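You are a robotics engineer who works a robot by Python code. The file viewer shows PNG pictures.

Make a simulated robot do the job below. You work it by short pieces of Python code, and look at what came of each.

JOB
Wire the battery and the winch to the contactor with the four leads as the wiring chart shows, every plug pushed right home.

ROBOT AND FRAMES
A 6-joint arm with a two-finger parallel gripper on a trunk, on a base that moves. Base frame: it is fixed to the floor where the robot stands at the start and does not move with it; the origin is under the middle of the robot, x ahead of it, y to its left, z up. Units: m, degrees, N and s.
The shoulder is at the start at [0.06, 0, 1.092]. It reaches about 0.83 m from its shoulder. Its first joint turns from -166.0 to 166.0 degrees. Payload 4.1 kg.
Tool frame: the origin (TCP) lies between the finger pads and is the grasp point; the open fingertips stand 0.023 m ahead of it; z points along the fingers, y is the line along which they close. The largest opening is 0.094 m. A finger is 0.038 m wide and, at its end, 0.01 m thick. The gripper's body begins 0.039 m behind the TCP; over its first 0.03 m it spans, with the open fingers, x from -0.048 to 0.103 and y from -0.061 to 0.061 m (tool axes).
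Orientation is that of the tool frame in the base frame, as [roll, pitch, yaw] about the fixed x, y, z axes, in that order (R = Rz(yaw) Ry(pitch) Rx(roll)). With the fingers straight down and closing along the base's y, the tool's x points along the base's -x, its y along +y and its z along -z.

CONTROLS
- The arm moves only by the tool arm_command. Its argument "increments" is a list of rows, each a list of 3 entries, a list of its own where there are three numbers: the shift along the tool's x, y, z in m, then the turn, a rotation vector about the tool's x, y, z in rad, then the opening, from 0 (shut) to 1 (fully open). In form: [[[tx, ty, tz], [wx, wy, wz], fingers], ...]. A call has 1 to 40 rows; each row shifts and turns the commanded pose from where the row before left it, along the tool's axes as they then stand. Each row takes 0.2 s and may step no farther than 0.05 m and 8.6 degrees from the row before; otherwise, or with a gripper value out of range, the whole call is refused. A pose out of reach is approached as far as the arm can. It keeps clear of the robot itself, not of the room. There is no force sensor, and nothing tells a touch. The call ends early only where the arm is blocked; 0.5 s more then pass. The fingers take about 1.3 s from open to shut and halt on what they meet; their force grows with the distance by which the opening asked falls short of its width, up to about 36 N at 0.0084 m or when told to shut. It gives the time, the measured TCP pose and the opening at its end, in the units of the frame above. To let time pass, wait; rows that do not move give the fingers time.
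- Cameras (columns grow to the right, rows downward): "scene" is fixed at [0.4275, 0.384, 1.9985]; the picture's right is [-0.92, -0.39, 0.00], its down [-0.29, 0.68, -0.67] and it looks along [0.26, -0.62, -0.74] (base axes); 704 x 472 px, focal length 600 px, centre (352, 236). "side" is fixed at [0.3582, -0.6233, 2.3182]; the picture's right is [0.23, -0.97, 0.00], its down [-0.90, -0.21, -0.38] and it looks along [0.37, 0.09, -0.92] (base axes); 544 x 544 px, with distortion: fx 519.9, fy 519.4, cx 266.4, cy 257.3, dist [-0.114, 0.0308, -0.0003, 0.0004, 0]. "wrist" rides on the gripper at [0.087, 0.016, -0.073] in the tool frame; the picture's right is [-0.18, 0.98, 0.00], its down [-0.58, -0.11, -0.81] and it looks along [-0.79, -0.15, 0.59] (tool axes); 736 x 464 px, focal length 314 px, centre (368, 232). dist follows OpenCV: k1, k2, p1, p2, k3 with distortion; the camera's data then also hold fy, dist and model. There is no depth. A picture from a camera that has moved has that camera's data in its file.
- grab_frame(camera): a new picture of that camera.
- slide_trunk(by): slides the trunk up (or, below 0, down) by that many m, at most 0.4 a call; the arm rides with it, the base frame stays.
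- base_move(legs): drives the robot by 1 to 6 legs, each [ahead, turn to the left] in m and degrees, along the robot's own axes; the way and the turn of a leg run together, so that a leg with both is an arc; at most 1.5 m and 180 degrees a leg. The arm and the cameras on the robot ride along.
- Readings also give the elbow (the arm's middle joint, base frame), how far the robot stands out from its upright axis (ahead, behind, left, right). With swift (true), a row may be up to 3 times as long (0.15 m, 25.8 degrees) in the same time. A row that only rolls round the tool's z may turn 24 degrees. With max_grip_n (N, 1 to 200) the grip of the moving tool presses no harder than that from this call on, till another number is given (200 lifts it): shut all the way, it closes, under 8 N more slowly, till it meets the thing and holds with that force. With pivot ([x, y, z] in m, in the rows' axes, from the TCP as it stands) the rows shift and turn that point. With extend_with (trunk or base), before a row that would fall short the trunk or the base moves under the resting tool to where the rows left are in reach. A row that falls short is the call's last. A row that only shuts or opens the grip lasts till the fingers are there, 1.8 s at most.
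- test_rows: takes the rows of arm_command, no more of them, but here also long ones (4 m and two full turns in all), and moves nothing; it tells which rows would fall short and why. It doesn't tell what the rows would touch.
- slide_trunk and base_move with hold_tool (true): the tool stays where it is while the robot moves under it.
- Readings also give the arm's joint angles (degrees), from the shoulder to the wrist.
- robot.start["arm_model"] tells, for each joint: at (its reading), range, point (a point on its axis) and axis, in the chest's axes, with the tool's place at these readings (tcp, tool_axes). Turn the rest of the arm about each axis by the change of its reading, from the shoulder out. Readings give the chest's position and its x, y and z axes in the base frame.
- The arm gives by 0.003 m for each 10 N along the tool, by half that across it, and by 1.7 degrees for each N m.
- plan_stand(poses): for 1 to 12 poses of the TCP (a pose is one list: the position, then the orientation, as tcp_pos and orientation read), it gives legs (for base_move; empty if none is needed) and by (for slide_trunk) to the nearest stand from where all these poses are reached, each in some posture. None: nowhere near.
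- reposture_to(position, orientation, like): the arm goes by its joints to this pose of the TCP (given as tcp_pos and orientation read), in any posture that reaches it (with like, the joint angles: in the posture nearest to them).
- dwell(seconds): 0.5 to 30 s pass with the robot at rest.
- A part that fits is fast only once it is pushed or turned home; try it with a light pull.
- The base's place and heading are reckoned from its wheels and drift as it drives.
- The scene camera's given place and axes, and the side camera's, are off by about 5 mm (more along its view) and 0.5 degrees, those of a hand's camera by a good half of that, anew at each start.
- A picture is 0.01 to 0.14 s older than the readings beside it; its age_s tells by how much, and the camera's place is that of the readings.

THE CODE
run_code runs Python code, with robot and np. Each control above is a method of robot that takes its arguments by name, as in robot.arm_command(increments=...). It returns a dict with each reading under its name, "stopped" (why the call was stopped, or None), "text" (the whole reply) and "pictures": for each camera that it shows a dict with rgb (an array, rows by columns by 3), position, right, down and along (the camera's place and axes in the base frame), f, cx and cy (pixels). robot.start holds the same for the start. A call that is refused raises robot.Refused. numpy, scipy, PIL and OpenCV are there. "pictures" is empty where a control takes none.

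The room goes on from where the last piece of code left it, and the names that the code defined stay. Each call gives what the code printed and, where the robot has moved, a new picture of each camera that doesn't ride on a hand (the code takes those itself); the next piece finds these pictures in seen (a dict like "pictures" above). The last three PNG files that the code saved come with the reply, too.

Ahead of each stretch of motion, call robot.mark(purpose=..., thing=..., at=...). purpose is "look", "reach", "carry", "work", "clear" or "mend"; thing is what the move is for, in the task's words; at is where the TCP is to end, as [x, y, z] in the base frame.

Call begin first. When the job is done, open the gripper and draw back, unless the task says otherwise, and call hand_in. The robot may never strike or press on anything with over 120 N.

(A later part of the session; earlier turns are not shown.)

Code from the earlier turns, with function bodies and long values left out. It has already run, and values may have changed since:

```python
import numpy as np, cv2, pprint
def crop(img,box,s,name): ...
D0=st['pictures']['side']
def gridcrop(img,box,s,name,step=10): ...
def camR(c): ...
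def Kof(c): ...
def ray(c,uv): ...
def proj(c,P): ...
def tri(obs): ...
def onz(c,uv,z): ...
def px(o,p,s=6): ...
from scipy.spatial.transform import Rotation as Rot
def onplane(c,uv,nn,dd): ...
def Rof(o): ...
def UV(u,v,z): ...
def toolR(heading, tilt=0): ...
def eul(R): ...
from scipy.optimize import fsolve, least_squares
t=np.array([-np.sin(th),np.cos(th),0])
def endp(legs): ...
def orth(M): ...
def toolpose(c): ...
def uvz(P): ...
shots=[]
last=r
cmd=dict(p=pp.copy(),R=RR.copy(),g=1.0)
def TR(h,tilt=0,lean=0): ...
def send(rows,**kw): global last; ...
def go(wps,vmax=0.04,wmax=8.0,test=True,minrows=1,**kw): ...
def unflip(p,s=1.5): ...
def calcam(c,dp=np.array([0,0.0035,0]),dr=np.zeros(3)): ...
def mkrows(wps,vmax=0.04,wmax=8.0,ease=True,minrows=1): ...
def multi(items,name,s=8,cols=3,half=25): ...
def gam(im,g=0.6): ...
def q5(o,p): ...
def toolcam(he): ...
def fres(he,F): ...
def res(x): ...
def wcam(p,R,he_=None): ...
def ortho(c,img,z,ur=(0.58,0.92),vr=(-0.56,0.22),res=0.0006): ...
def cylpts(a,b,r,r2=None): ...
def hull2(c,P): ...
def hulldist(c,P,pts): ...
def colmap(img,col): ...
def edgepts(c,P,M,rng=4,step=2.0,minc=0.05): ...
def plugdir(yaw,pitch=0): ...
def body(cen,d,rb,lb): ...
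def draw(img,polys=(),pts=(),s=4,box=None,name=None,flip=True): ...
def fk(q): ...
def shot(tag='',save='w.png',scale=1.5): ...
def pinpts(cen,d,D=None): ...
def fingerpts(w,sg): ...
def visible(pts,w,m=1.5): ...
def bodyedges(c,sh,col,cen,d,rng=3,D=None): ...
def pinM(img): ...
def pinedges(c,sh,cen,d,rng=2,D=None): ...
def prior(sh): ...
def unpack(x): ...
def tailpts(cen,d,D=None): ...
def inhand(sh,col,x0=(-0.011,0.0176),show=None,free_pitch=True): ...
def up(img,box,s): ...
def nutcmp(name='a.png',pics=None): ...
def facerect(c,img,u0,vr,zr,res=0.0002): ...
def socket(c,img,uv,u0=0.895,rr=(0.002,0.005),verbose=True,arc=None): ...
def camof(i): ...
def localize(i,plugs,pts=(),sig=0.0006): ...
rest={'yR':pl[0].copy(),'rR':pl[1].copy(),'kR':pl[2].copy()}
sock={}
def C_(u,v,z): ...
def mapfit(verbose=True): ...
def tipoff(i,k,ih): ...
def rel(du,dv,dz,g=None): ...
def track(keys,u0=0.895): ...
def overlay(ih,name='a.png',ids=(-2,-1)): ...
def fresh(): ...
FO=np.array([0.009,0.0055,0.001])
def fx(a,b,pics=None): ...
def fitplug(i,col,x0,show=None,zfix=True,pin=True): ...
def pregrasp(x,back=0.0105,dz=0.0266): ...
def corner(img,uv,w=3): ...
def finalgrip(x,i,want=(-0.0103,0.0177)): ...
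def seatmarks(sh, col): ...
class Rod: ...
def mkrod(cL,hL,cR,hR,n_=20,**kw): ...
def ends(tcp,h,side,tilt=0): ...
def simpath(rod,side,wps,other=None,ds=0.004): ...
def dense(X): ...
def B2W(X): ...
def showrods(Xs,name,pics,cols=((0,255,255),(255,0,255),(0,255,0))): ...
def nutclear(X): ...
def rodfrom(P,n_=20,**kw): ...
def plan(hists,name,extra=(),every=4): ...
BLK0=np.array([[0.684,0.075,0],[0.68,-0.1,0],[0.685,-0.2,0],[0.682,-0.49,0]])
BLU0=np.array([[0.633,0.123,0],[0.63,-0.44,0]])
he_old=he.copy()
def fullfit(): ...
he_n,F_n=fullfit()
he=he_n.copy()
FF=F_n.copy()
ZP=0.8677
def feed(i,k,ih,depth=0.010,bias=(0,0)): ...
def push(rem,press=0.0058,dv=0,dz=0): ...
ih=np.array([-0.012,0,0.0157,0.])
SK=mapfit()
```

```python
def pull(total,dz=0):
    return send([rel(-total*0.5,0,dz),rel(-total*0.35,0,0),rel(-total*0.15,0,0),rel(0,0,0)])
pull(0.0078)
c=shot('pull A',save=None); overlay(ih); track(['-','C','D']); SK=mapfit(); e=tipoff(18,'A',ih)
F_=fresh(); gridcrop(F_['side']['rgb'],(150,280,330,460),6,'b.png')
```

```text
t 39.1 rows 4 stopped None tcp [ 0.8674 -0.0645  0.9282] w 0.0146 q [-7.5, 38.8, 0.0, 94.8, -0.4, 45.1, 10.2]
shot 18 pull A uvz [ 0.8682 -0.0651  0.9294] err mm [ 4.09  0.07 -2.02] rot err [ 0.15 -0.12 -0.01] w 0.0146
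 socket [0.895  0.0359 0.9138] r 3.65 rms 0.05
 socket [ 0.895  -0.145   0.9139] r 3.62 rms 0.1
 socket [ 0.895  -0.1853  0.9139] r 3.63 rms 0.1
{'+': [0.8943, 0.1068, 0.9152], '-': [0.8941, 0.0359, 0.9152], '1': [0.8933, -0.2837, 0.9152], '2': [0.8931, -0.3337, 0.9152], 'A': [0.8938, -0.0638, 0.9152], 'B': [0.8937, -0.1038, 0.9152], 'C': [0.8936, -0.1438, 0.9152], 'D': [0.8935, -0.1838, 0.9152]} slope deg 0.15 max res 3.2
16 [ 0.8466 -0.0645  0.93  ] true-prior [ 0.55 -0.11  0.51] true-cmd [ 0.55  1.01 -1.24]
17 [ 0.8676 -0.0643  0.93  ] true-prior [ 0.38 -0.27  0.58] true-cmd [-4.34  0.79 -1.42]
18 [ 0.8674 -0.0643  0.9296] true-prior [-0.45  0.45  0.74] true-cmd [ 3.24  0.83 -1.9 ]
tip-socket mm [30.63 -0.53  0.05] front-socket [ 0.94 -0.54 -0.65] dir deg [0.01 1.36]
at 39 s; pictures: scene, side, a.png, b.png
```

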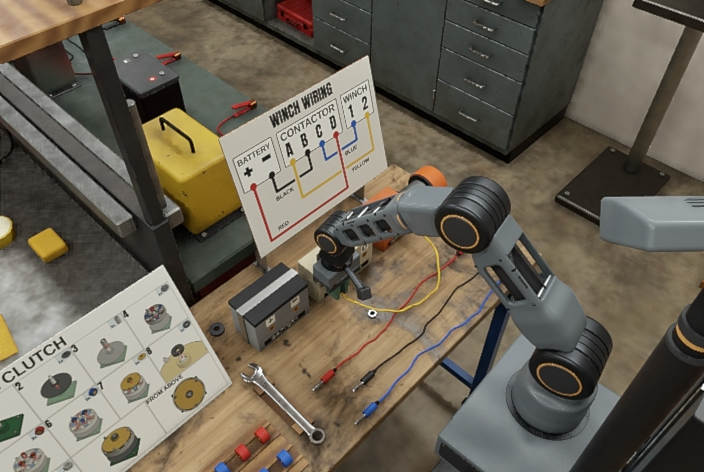

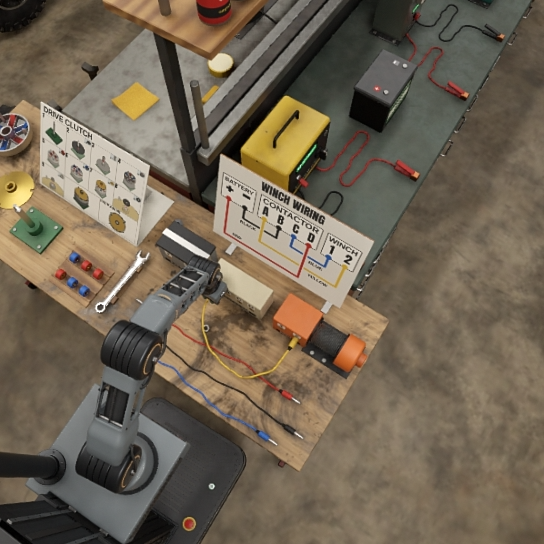

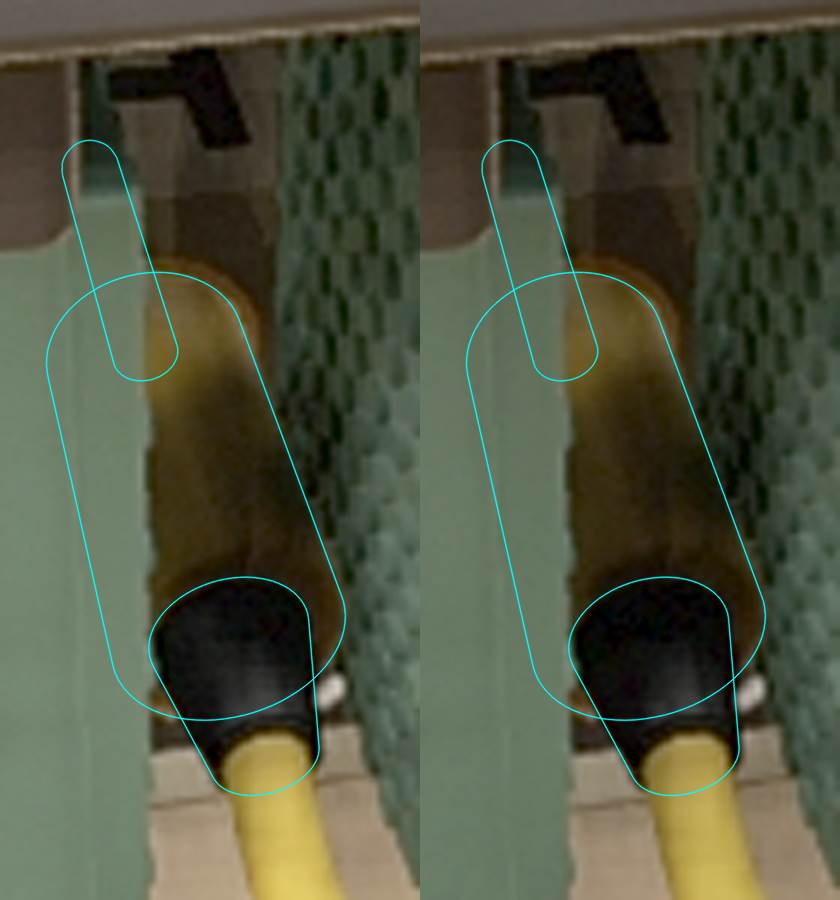

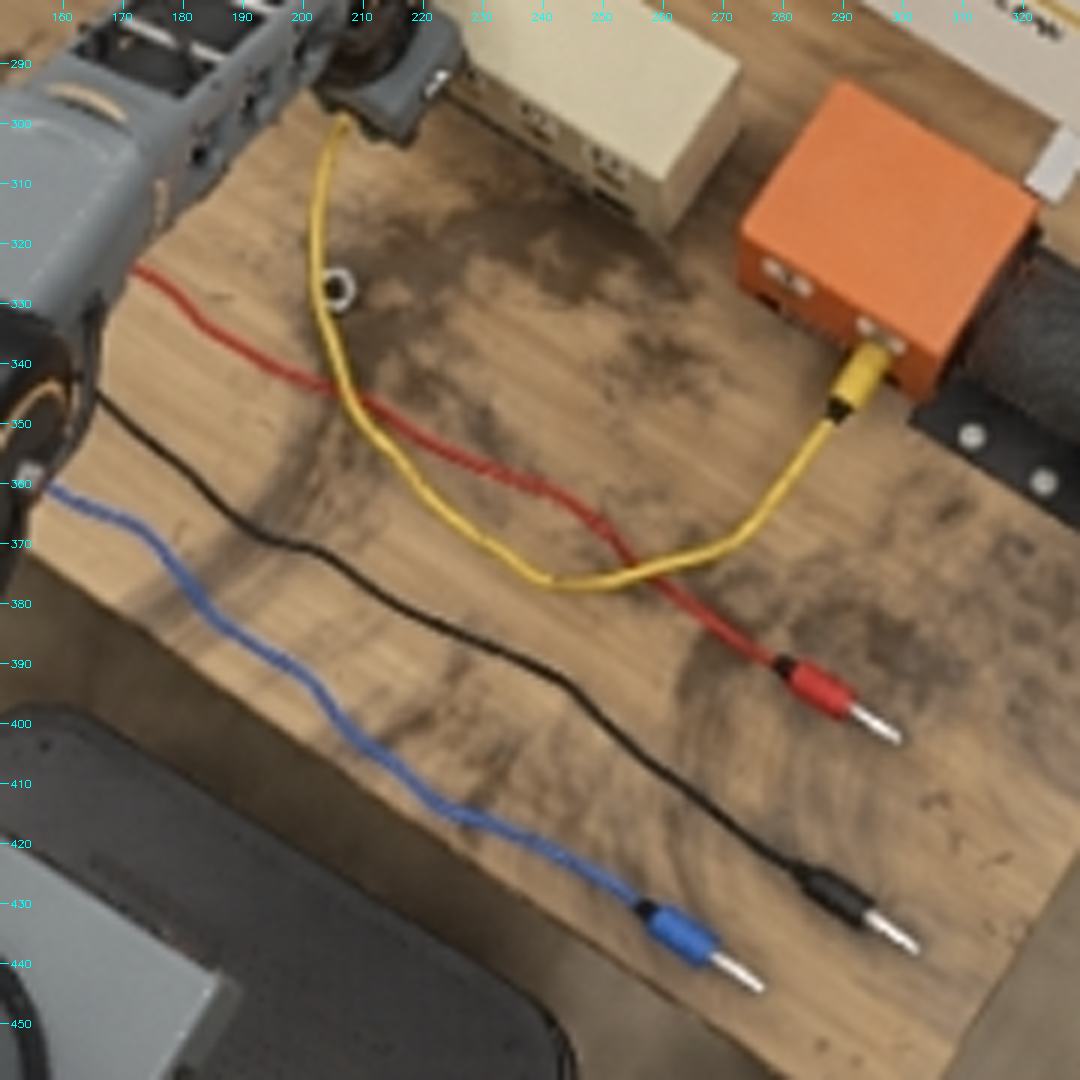

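```python
def trace(pts,o,s_,z,pics=None):
    zz=np.broadcast_to(z,len(pts)); return np.array([uvz(onz(D0,px(o,p,s_),z_-FO[2]))+FO for p,z_ in zip(pts,zz)])
YEL=trace([(343,122),(322,200),(320,290),(345,385),(400,460),(470,530),(545,580),(620,580),(700,557),(760,515),(835,412)],(150,280),6,[0.914,0.905,0.893,0.878,0.868,0.865,0.868,0.876,0.887,0.9,0.914]); print(YEL.round(3))
EX=[(YEL,(230,200,0)),(BLK0,(100,100,100)),(BLU0,(100,100,255)),(np.array([[0.66,0.195,0],[0.70,0.172,0],[0.88,0.185,0]]),(0,0,0))]
def redrod(lg,mu=0.4,wp=0.12): return mkrod([0.747,0.088,ZP],90,[0.7558,-0.393,ZP],-89.2,lg=lg,mu=mu,wp=wp)
pathR=[(0.7556,-0.383,0.885,-89),(0.735,-0.375,0.915,-65),(0.715,-0.34,0.965,-35),(0.74,-0.26,1.0,-25),(0.80,-0.195,0.965,-8),(0.833,-0.184,0.932,0),(0.869,-0.184,0.932,0)]
RR={}
for lg,nm in ((0.085,'a.png'),(0.11,'b.png')):
    rod=redrod(lg); h_=simpath(rod,'R',pathR); RR[lg]=rod; print(lg,min(nutclear(X) for X in h_),rod.X[:2].round(3),rod.X[:,0].min()); plan([h_],nm,EX,every=6)
```

```text
[[ 0.845 -0.064  0.914]
 [ 0.81  -0.076  0.905]
 [ 0.776 -0.098  0.893]
 [ 0.748 -0.131  0.878]
 [ 0.734 -0.171  0.868]
 [ 0.726 -0.217  0.865]
 [ 0.725 -0.26   0.868]
 [ 0.744 -0.289  0.876]
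 [ 0.771 -0.315  0.887]
 [ 0.8   -0.329  0.9  ]
 [ 0.856 -0.333  0.914]]
0.085 0.022525599400466174 [[0.782 0.098 0.868]
 [0.752 0.072 0.868]] 0.6609174780511523
0.11 0.022573374371775305 [[0.776 0.099 0.868]
 [0.746 0.073 0.868]] 0.6586442837861589
at 39 s; pictures: a.png, b.png
```

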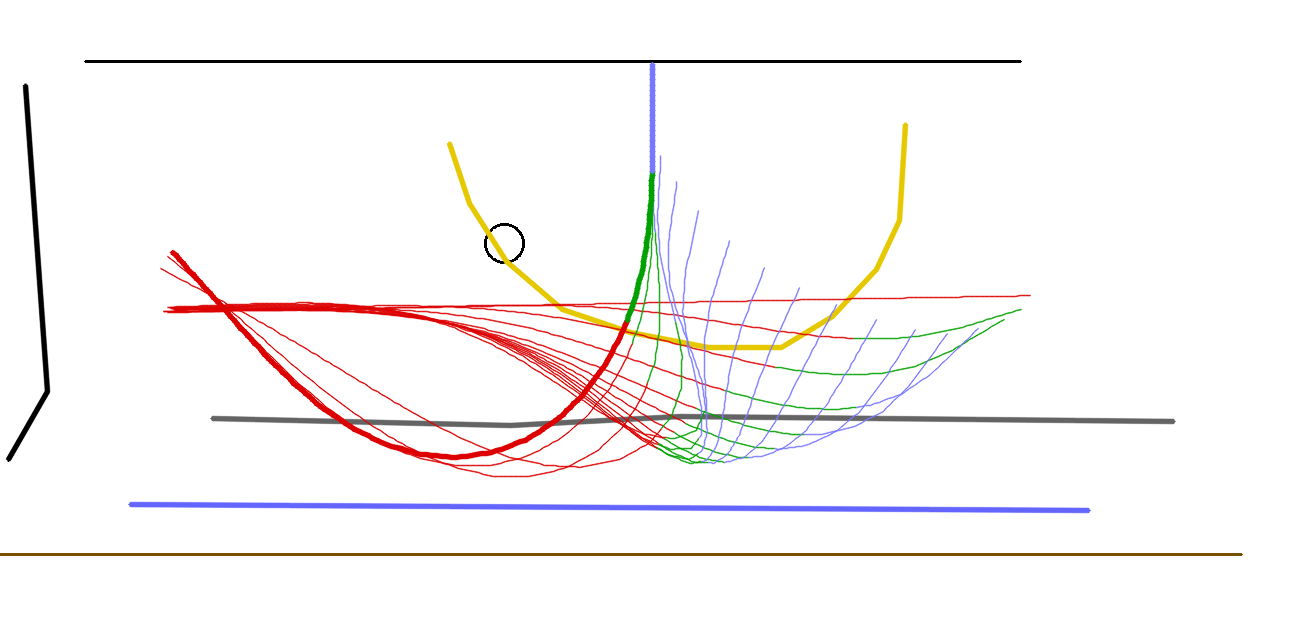

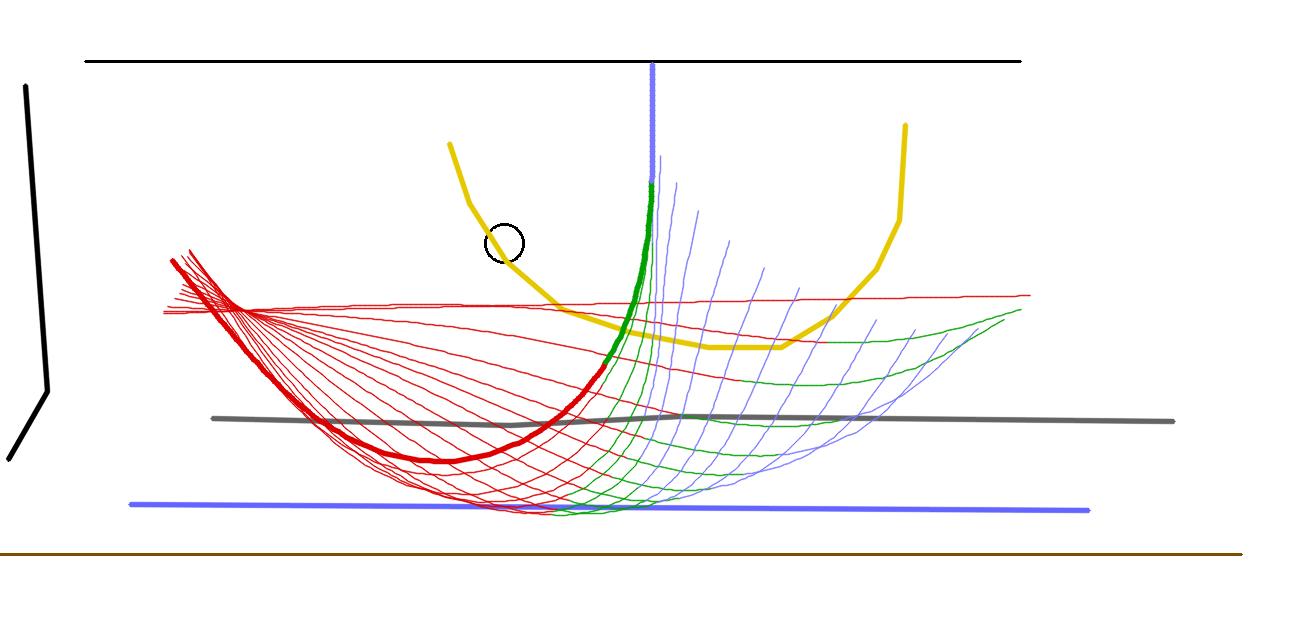

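```python
def cross(X,Y):
    A_,B_=dense(X),dense(Y); dd=np.linalg.norm(A_[:,None,:2]-B_[None,:,:2],axis=2); ii,jj=np.where(dd<0.003)
    out={}
    for i,j in zip(ii,jj): out[round(A_[i,1]/0.04)]=(round(A_[i,1],2),round(1000*(A_[i,2]-B_[j,2])))
    return [(float(a),b) for a,b in out.values()]
pathR=[(0.7556,-0.383,0.885,-89),(0.735,-0.378,0.903,-72),(0.738,-0.36,0.95,-55),(0.78,-0.305,1.0,-35),(0.82,-0.215,0.975,-12),(0.828,-0.187,0.94,-2),(0.833,-0.184,0.932,0),(0.869,-0.184,0.932,0)]
for lg,nm in ((0.085,'a.png'),(0.11,'b.png')):
    rod=redrod(lg); h_=simpath(rod,'R',pathR); RR[lg]=rod; print(lg,min(nutclear(X) for X in h_),rod.X[:2].round(3),rod.X[:,0].min(),min(X[:,0].min() for X in h_)); plan([h_],nm,EX,every=6)
    print([cross(X,YEL) for X in h_[::4]])
```

```text
0.085 0.022518318172167484 [[0.779 0.11  0.868]
 [0.752 0.081 0.868]] 0.6660412556103289 0.6577856375450579
[[(-0.13, -16), (-0.3, -17), (-0.3, -17)], [(-0.13, -17), (-0.28, -8)], [(-0.14, -14), (-0.26, -1), (-0.27, -1)], [(-0.14, -13), (-0.15, -11), (-0.25, 5)], [(-0.14, -13), (-0.18, -4), (-0.22, 5), (-0.22, 6)], [(-0.17, -3)], [], [], [], [], [(-0.28, 98)], [(-0.26, 86)], [(-0.25, 82)], [(-0.24, 79)], [(-0.24, 74)], [(-0.23, 71)], [(-0.22, 67)], [(-0.22, 61)], [(-0.22, 55)], [(-0.21, 38)], [(-0.19, 21)], [(-0.18, 16)], [(-0.17, 10)]]
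0.11 0.022525350881299276 [[0.78  0.108 0.868]
 [0.75  0.082 0.868]] 0.6636650058139488 0.6484642304196929
[[(-0.13, -16), (-0.3, -17), (-0.3, -16)], [(-0.14, -14), (-0.28, -5)], [(-0.14, -13), (-0.17, -7), (-0.25, 3)], [], [], [], [], [], [], [], [(-0.28, 101)], [(-0.26, 95)], [(-0.25, 92)], [(-0.23, 87)], [(-0.22, 83)], [(-0.21, 76)], [(-0.2, 71)], [(-0.2, 64)], [(-0.19, 54)], [(-0.19, 42)], [(-0.18, 29)], [(-0.18, 23)], [(-0.17, 17)]]
at 39 s; pictures: a.png, b.png
```

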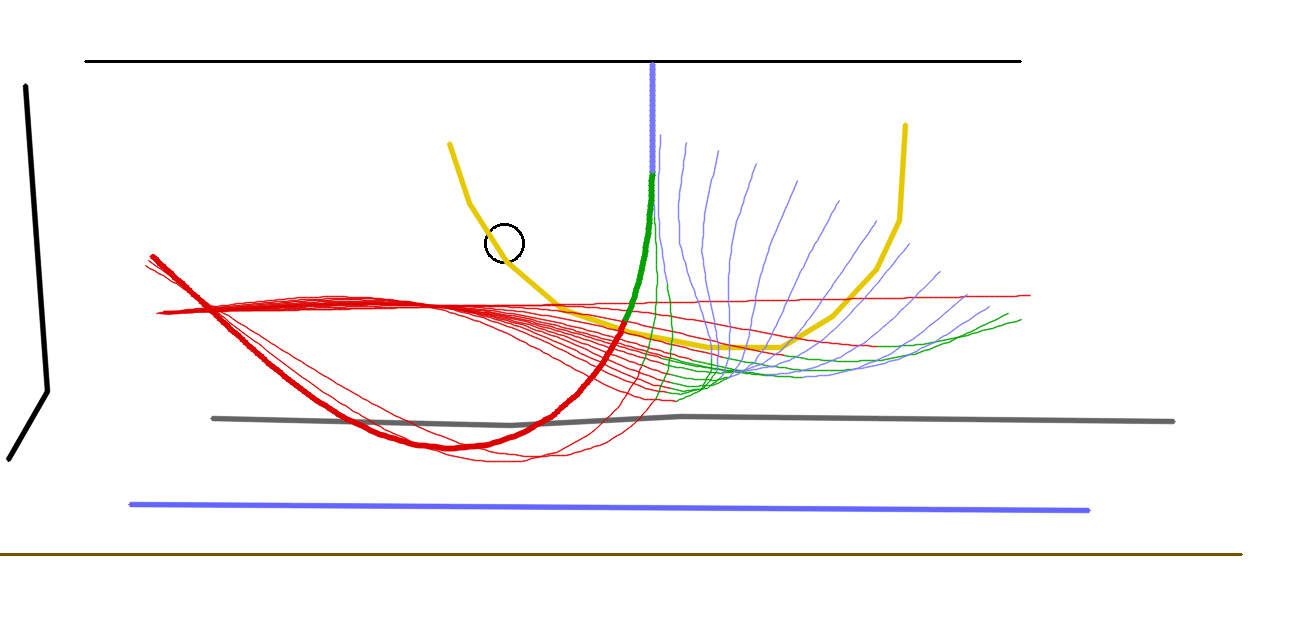

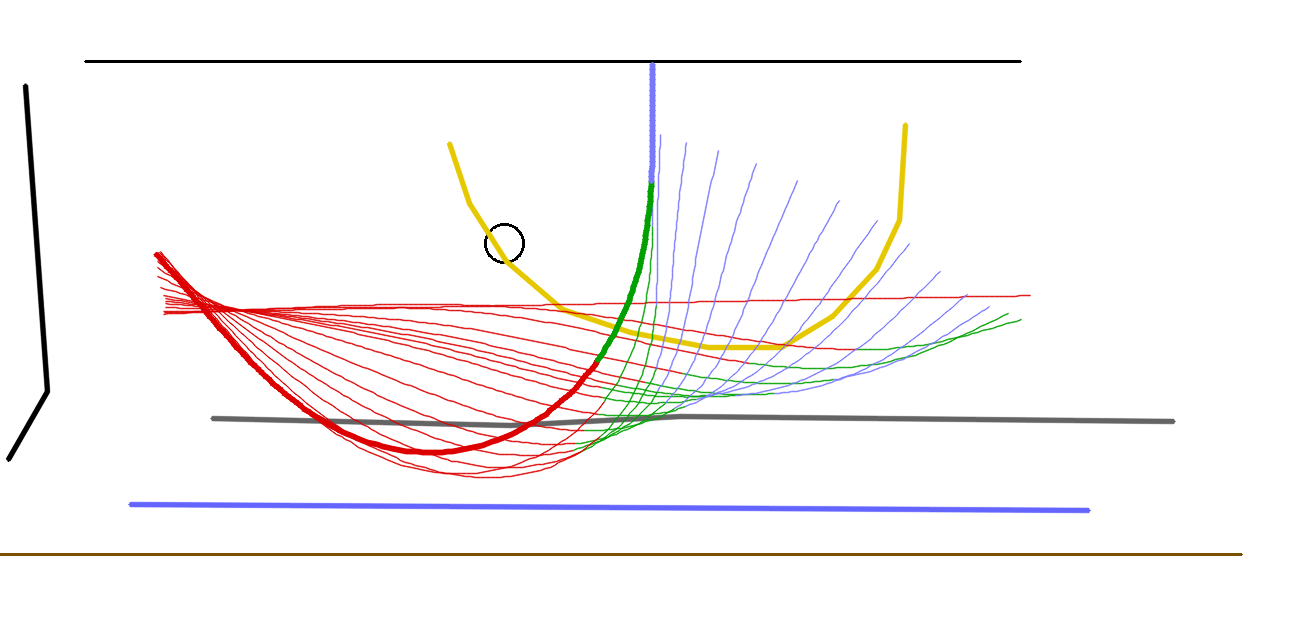

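```python
robot.mark(purpose='clear',thing='yellow plug in contactor socket A',at=UV(0.86,-0.064,0.968).round(3).tolist())
send([rel(0.002,0,0,0.0),rel(0,0,0,0.30)])
rR=rest['rR'].copy(); rR[2]=ZP; P,h,d=pregrasp(rR)
robot.mark(purpose='reach',thing='red lead, right plug',at=UV(*(P-[0,0,0.009])).round(3).tolist())
DC=np.array([0.001,0.0015,-0.0012])
go([(C_(0.86,-0.066,0.966),TR(0),0.30),(C_(0.82,-0.16,0.985),TR(-28),0.42),(C_(*(P-0.025*d+[0,0,0.065])),TR(h+6),0.42),(C_(*(P+[0,0,0.018])),TR(h),0.42),(C_(*P),TR(h),0.42)],vmax=0.04)
c=shot('round rR'); i=len(shots)-1
localize(i,[('r',rR),('k',rest['kR'])]); rR2=fitplug(i,'r',rR,'a.png')
```

```text
t 40.2 rows 2 stopped None tcp [ 0.8651 -0.0645  0.9296] w 0.0284 q [-7.5, 38.6, 0.0, 95.1, -0.3, 44.9, 10.2]
test: every row is in reach
t 43.7 rows 15 stopped None tcp [ 0.7538 -0.3827  0.8939] w 0.0397 q [34.4, 36.4, 0.0, 107.4, 0.2, 36.1, 56.9]
shot 19 round rR uvz [ 0.7546 -0.3833  0.895 ] err mm [-0.02  0.67 -0.53] rot err [-0.24 -0.09 -0.33] w 0.0397
19 true [ 0.7548 -0.3833  0.8941] true-cam [ 0.22  0.02 -0.88] true-tcp [ 1.06 -0.62  0.2 ] true-cmd [ 0.2   0.68 -1.4 ]
plug [ 0.7558 -0.393   0.8677] yaw -89.01 in tool [-9.66  0.62 26.41] yaw in tool -0.14 med 0.32
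at 44 s; pictures: scene, side, w.png, a.png
```

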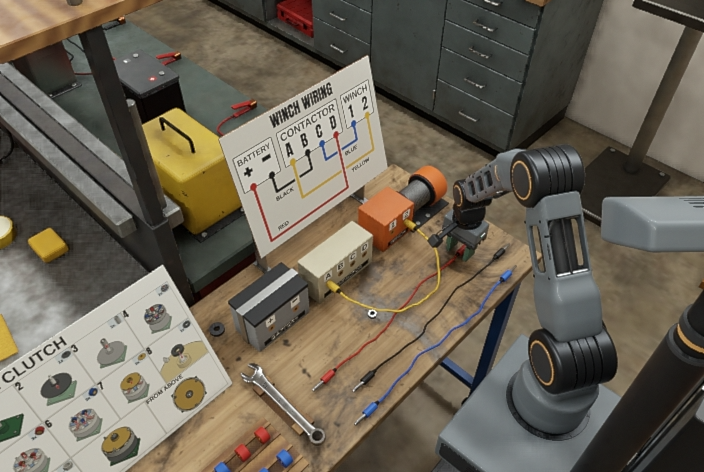

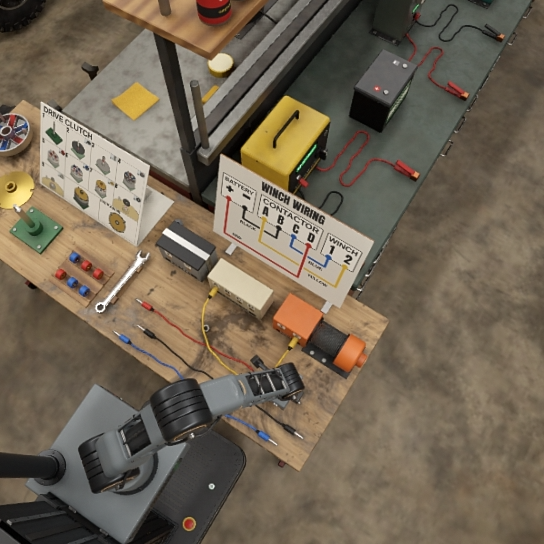

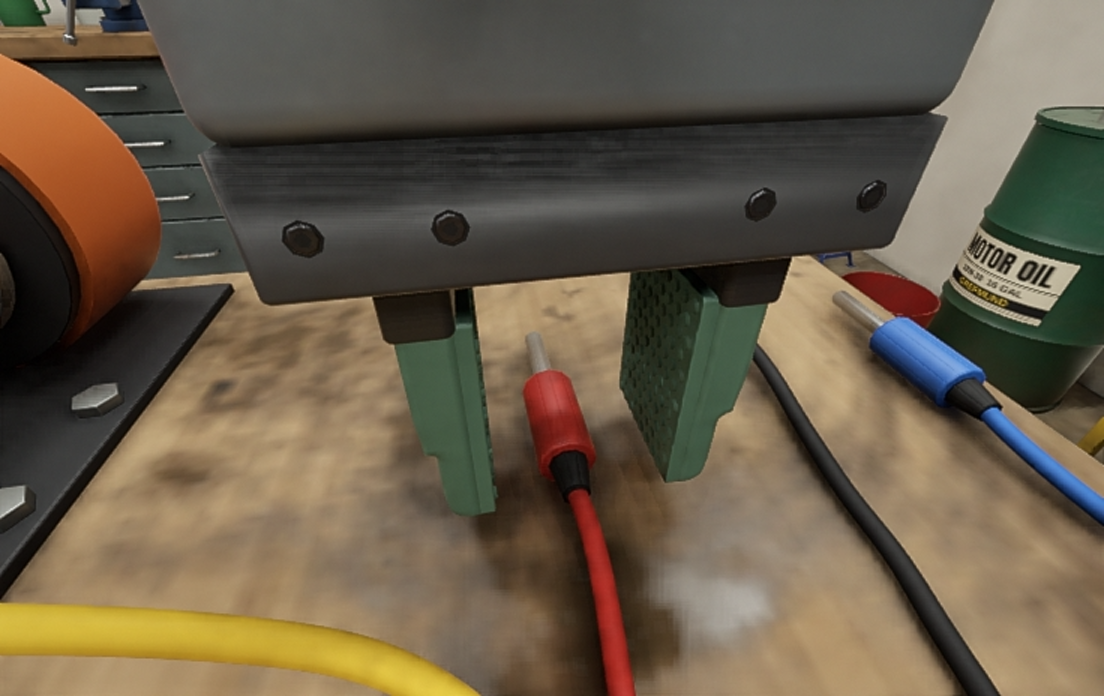

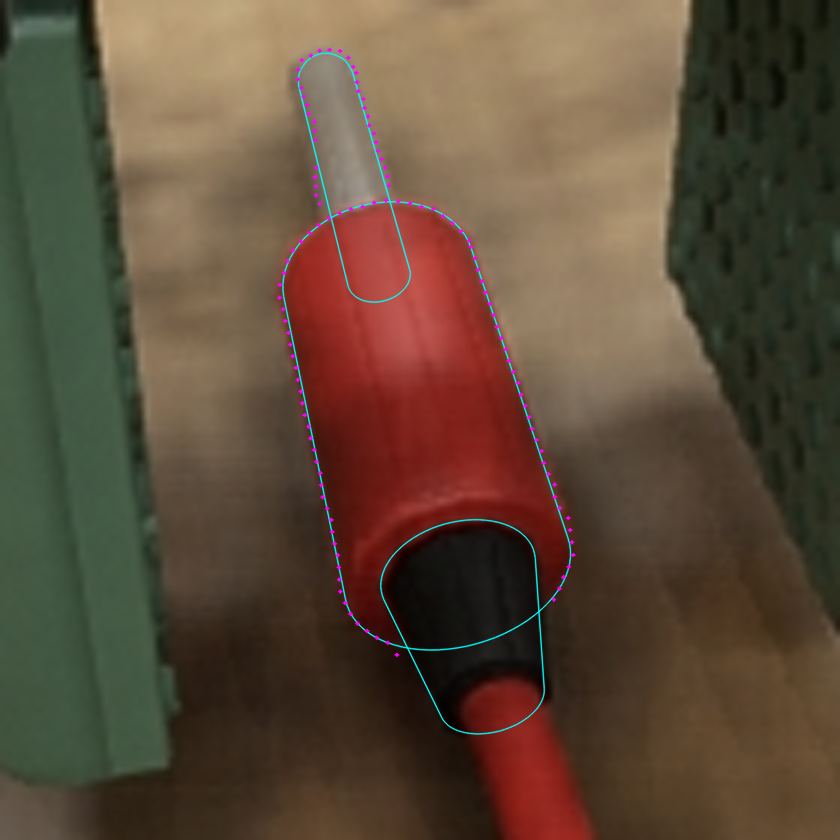

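```python
P=uvz(onz(camof(19),unflip((925,362)),ZP)); bR=fitplug(19,'b',[P[0],P[1],ZP,np.radians(-90)]); rest['bR']=bR
finalgrip(rR2,19,want=(-0.0100,0.0180))
c=shot('gripped rR',save=None); localize(20,[('b',bR)])
pt=shots[20]['R'].T@(UV(*rR2[:3])-shots[20]['true']); print('plug in tool',pt*1000); ih=np.array([pt[0],0,pt[2],0.])
assert 0.012<last['gripper_width']<0.017
robot.mark(purpose='carry',thing='red lead, plug for contactor D',at=UV(0.832,-0.184,0.932).round(3).tolist())
go([(C_(0.743,-0.381,0.897),TR(-80),0),(C_(0.722,-0.374,0.915),TR(-65),0),(C_(0.728,-0.355,0.955),TR(-50),0)],vmax=0.025)
c=shot('freeing red'); overlay(ih); F_=fresh(); gridcrop(F_['scene']['rgb'],(290,190,520,430),4.5,'b.png')
```

```text
plug [ 0.6293 -0.4006  0.8677] yaw -89.7 in tool [ -14.77 -125.91   25.88] yaw in tool -0.84 med 0.9
final shift [0.34 0.62 8.41] yaw 0.14
t 45.2 rows 3 stopped None tcp [ 0.7547 -0.3845  0.887 ] w 0.0142 q [34.3, 37.6, 0.0, 107.0, 0.2, 35.3, 57.2]
shot 20 gripped rR uvz [ 0.7554 -0.3833  0.8867] err mm [ 0.15  0.32 -0.36] rot err [-0.12  0.16 -0.08] w 0.0142
20 true [ 0.7545 -0.3841  0.8855] true-cam [-0.87 -0.77 -1.23] true-tcp [-0.14  0.41 -1.5 ] true-cmd [-0.73 -0.45 -1.59]
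plug in tool [-8.96987924  1.06172695 17.77156218]
test: every row is in reach
t 47.1 rows 7 stopped None tcp [ 0.728  -0.3567  0.9555] w 0.0142 q [32.9, 23.8, 0.0, 115.2, -0.1, 41.3, 19.5]
shot 21 freeing red uvz [ 0.7289 -0.3553  0.956 ] err mm [ 1.93  1.16 -0.24] rot err [ 0.09  0.25 -0.13] w 0.0142
at 47 s; pictures: scene, side, w.png, a.png, b.png
```

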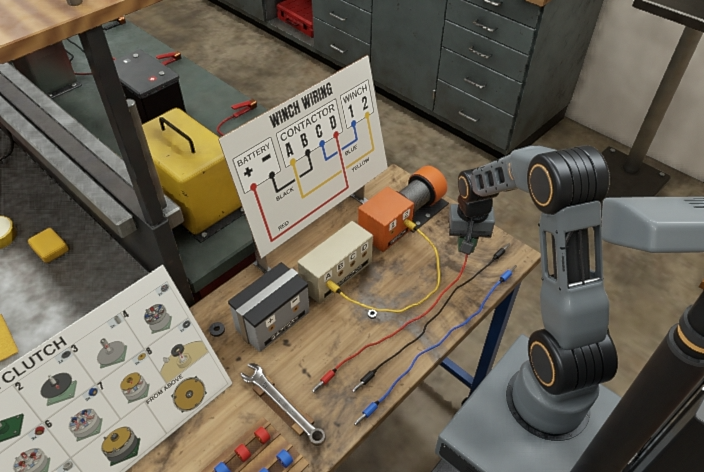

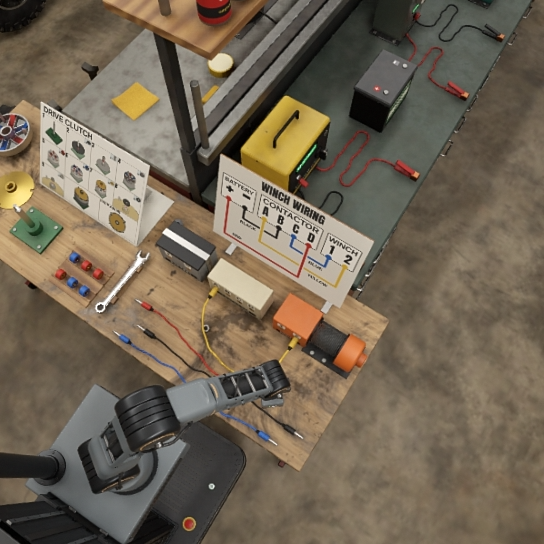

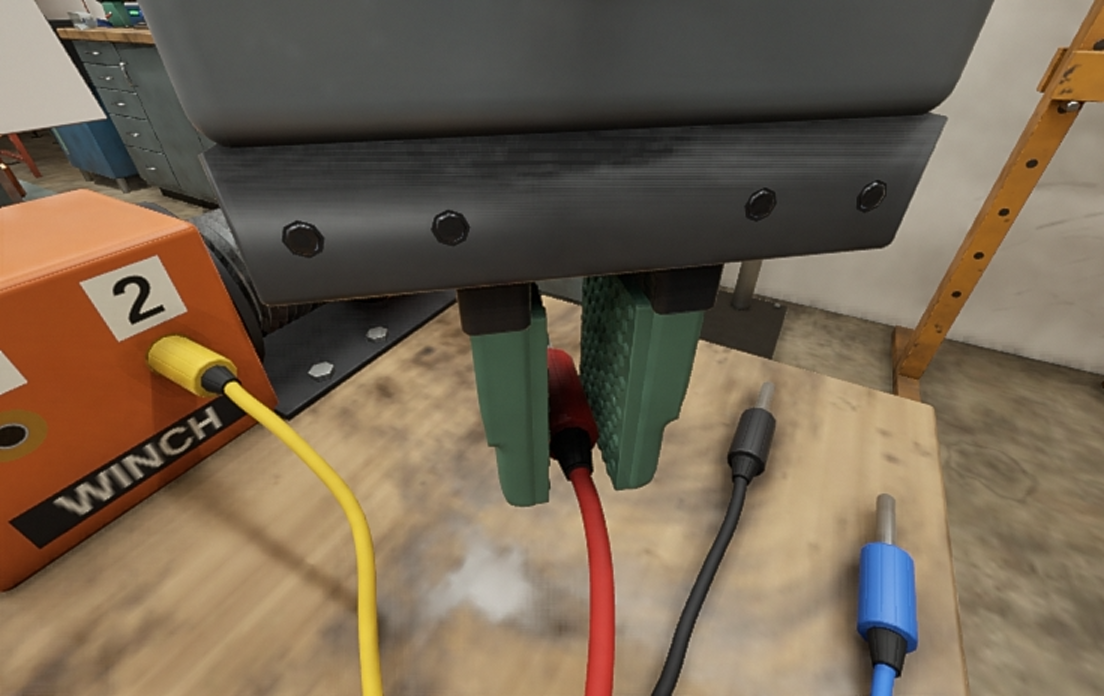

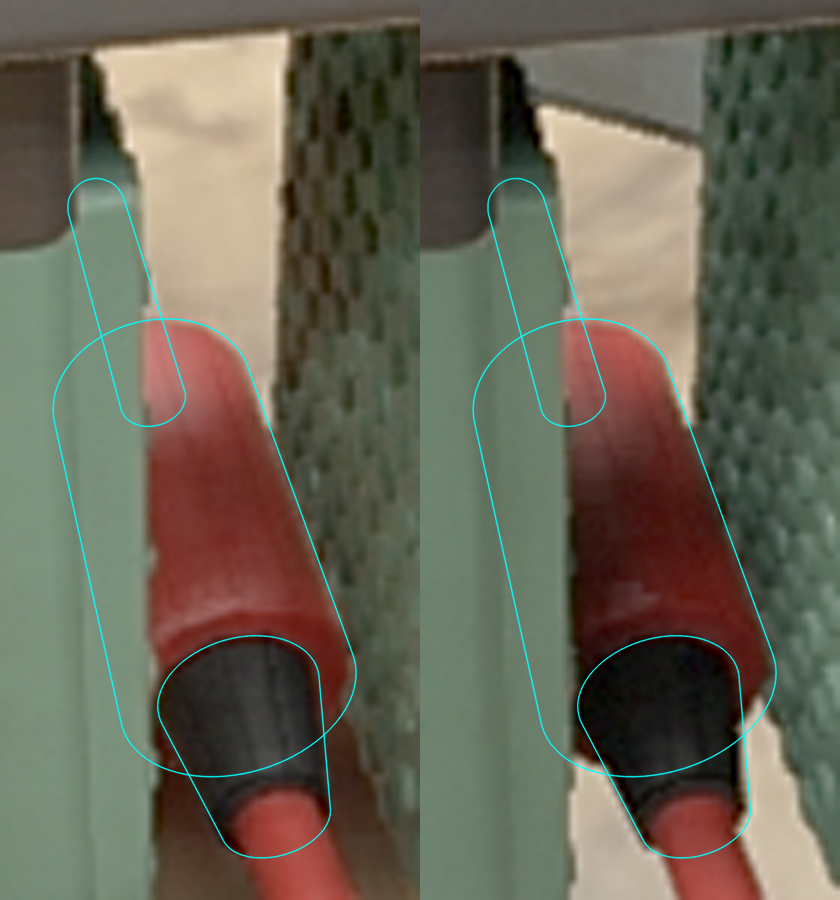

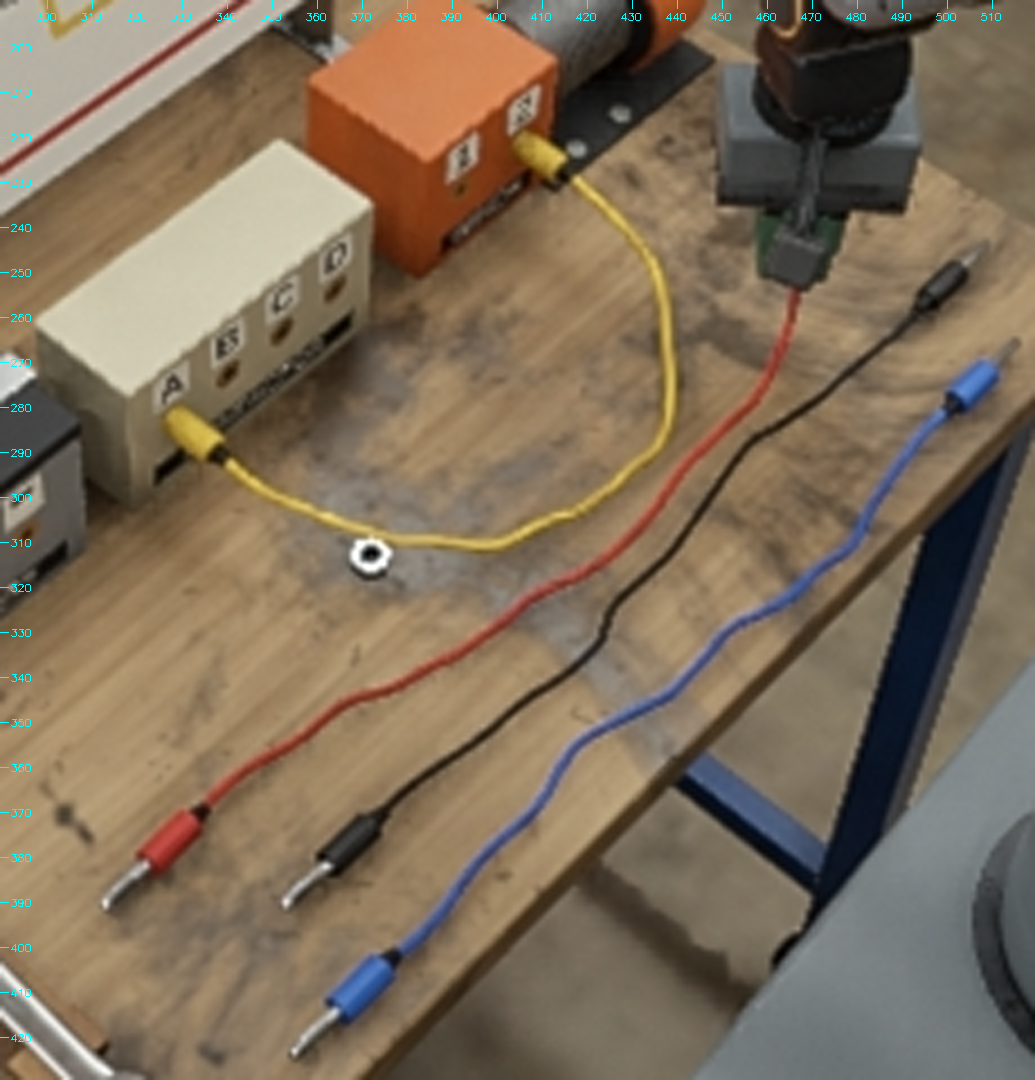

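```python
def preins(k,ih,gap=0.006): return SK[k]+np.array([ih[0]-0.0447-gap,0,ih[2]])
P=preins('D',ih); DC=np.array([0.0,0.0,-0.0012])
go([(C_(0.78,-0.30,0.995),TR(-33),0),(C_(0.815,-0.215,0.975),TR(-12),0),(C_(*(P+[-0.008,-0.002,0.008])),TR(-1),0),(C_(*P),TR(0),0)],vmax=0.03)
c=shot('before D'); i=len(shots)-1; overlay(ih); track(['C','B']); SK=mapfit(); e=tipoff(i,'D',ih)
```

```text
test: every row is in reach
t 49.6 rows 10 stopped None tcp [ 0.8343 -0.184   0.9314] w 0.0142 q [6.7, 33.9, 0.0, 103.3, 0.0, 43.0, -4.4]
shot 22 before D uvz [ 0.8354 -0.1831  0.9329] err mm [ 1.53  0.64 -1.18] rot err [-0.09  0.02 -0.17] w 0.0142
 socket [ 0.895  -0.1436  0.9149] r 3.59 rms 0.08
 socket [ 0.895  -0.1033  0.915 ] r 3.63 rms 0.06
{'+': [0.8943, 0.1068, 0.9152], '-': [0.8941, 0.0359, 0.9152], '1': [0.8933, -0.2837, 0.9152], '2': [0.8931, -0.3337, 0.9152], 'A': [0.8938, -0.0638, 0.9152], 'B': [0.8937, -0.1038, 0.9152], 'C': [0.8936, -0.1438, 0.9152], 'D': [0.8935, -0.1838, 0.9152]} slope deg 0.15 max res 3.2
17 [ 0.8676 -0.0644  0.9301] true-prior [ 0.4  -0.28  0.62] true-cmd [-4.33  0.78 -1.38]
18 [ 0.8674 -0.0643  0.9296] true-prior [-0.44  0.44  0.78] true-cmd [ 3.25  0.82 -1.86]
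22 [ 0.8346 -0.1836  0.9317] true-prior [-0.17 -0.04 -0.44] true-cmd [ 0.79  0.17 -2.4 ]
tip-socket mm [-5.22  0.36 -1.26] front-socket [-34.92   0.27  -1.25] dir deg [ 0.17 -0.02]
at 50 s; pictures: scene, side, w.png, a.png
```

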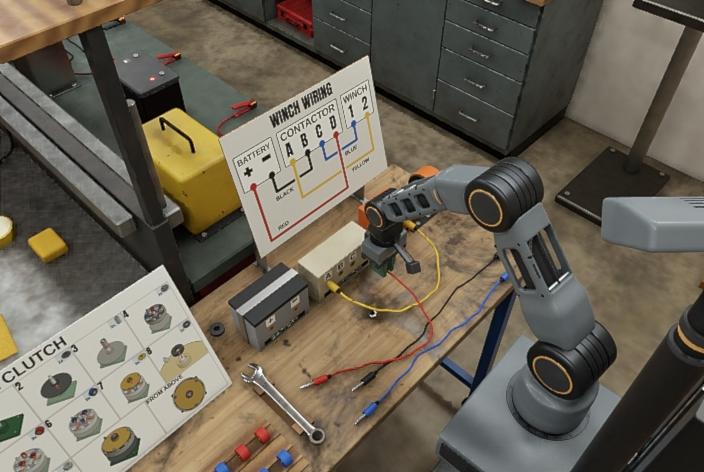

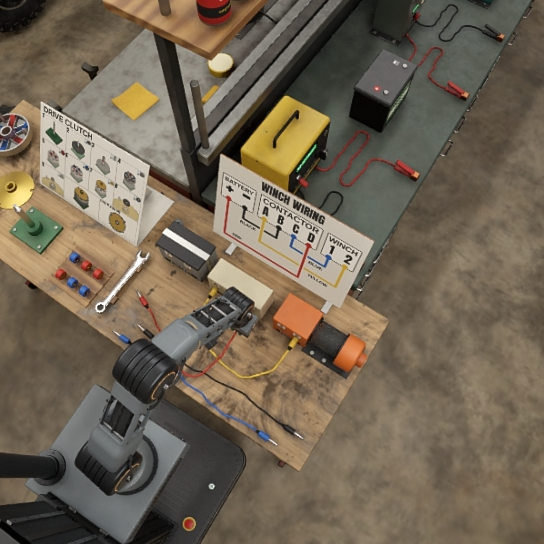

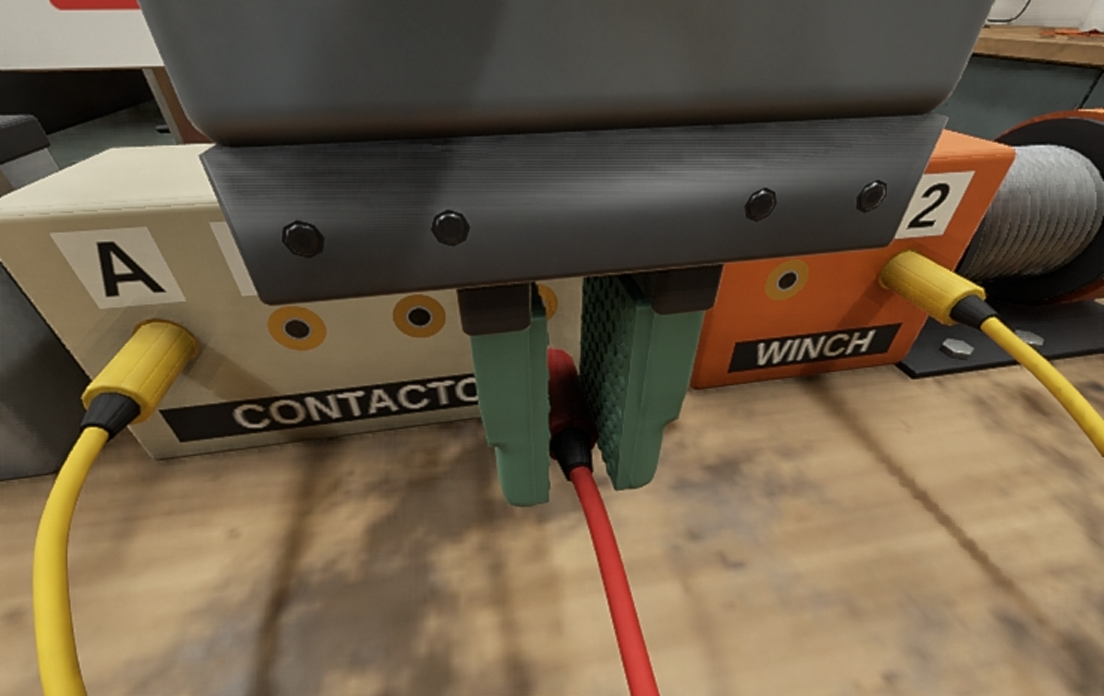

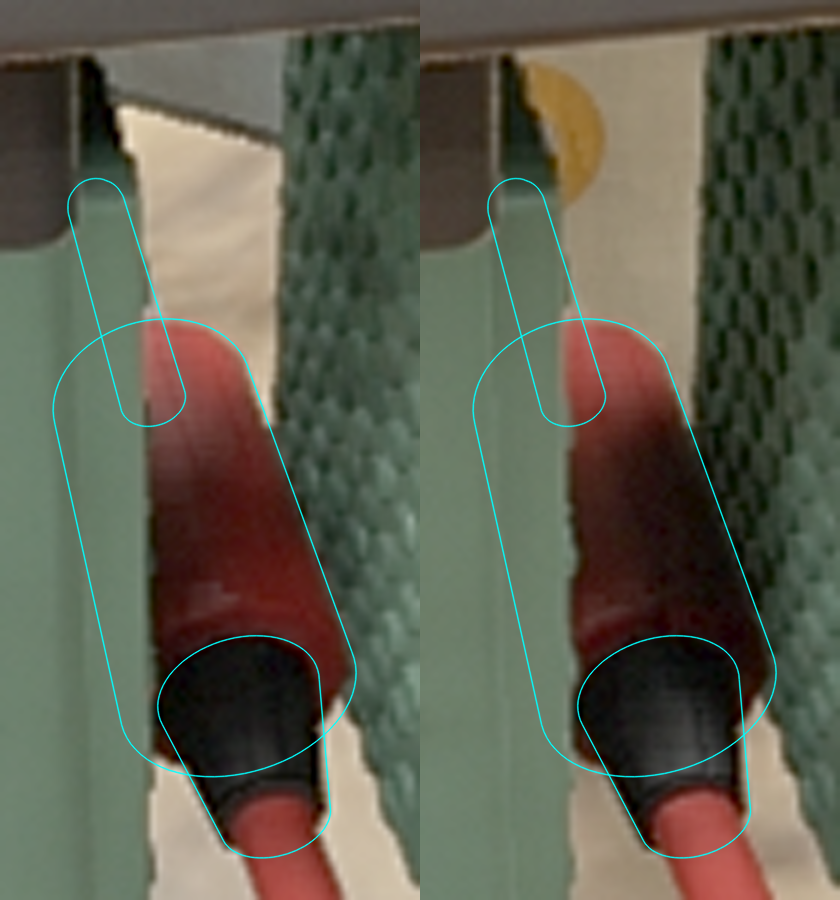

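```python
def insert(k,ih,keys,thing,press=0.0058):
    i=len(shots)-1
    robot.mark(purpose='work',thing=thing,at=UV(*(SK[k]+[ih[0]-0.015,0,ih[2]])).round(3).tolist())
    lag0=uvz(shots[i]['true']-shots[i]['cmd'][0])[0]
    feed(i,k,ih); c=shot('in '+k,save=None); i+=1; track(keys); globals()['SK']=mapfit(False); e=tipoff(i,k,ih)
    lag=uvz(c['true']-c['cmd'][0])[0]; print('lag change mm',1000*(lag-lag0))
    if lag-lag0<-0.002 or max(abs(e[1]),abs(e[2]))>0.0016: overlay(ih); print('NOT PUSHED'); return
    push(0.0297-e[0],press,dv=float(np.clip(-e[1],-6e-4,6e-4)),dz=float(np.clip(-e[2]-0.0003,-6e-4,6e-4)))
    c=shot('home '+k); i+=1; track(keys); globals()['SK']=mapfit(False); e=tipoff(i,k,ih); print('true-cmd',(1000*uvz(c['true']-c['cmd'][0])).round(2)); overlay(ih)
track(['1']); SK=mapfit(False); e=tipoff(22,'D',ih)
insert('D',ih,['C','B','1'],'red plug into contactor socket D')
```

```text
socket [ 0.895  -0.2852  0.9139] r 3.57 rms 0.12
tip-socket mm [-5.25  0.34 -1.18] front-socket [-34.95   0.25  -1.17] dir deg [ 0.17 -0.02]
t 50.9 rows 5 stopped None tcp [ 0.8495 -0.1841  0.934 ] w 0.0142 q [6.5, 35.7, 0.0, 99.4, -0.1, 45.4, -3.8]
shot 23 in D uvz [ 0.8497 -0.1827  0.9337] err mm [ 0.65  1.44 -1.63] rot err [0.02 0.55 0.18] w 0.0142
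 socket [ 0.895  -0.1437  0.9146] r 3.59 rms 0.06
 socket [ 0.895  -0.1036  0.9146] r 3.64 rms 0.07
 socket [ 0.895  -0.2842  0.9141] r 3.57 rms 0.09
tip-socket mm [8.63 0.06 0.78] front-socket [-21.07   0.15   1.07] dir deg [-0.18 -0.55]
lag change mm -1.0973524120075167
t 52.4 rows 7 stopped None tcp [ 0.8692 -0.1846  0.9341] w 0.0142 q [6.4, 39.2, 0.0, 93.5, -0.1, 48.1, -3.7]
shot 24 home D uvz [ 0.8698 -0.1829  0.935 ] err mm [-6.18  1.28  0.25] rot err [ 0.02  0.57 -0.  ] w 0.0142
 socket [ 0.895  -0.1435  0.9145] r 3.7 rms 0.08
 socket [ 0.895  -0.103   0.9146] r 3.72 rms 0.07
 socket [ 0.895  -0.2851  0.9144] r 3.64 rms 0.09
tip-socket mm [29.22 -0.14  0.73] front-socket [-0.48 -0.14  1.02] dir deg [ 0.   -0.57]
true-cmd [-6.6   0.28 -0.52]
at 52 s; pictures: scene, side, w.png, a.png
```

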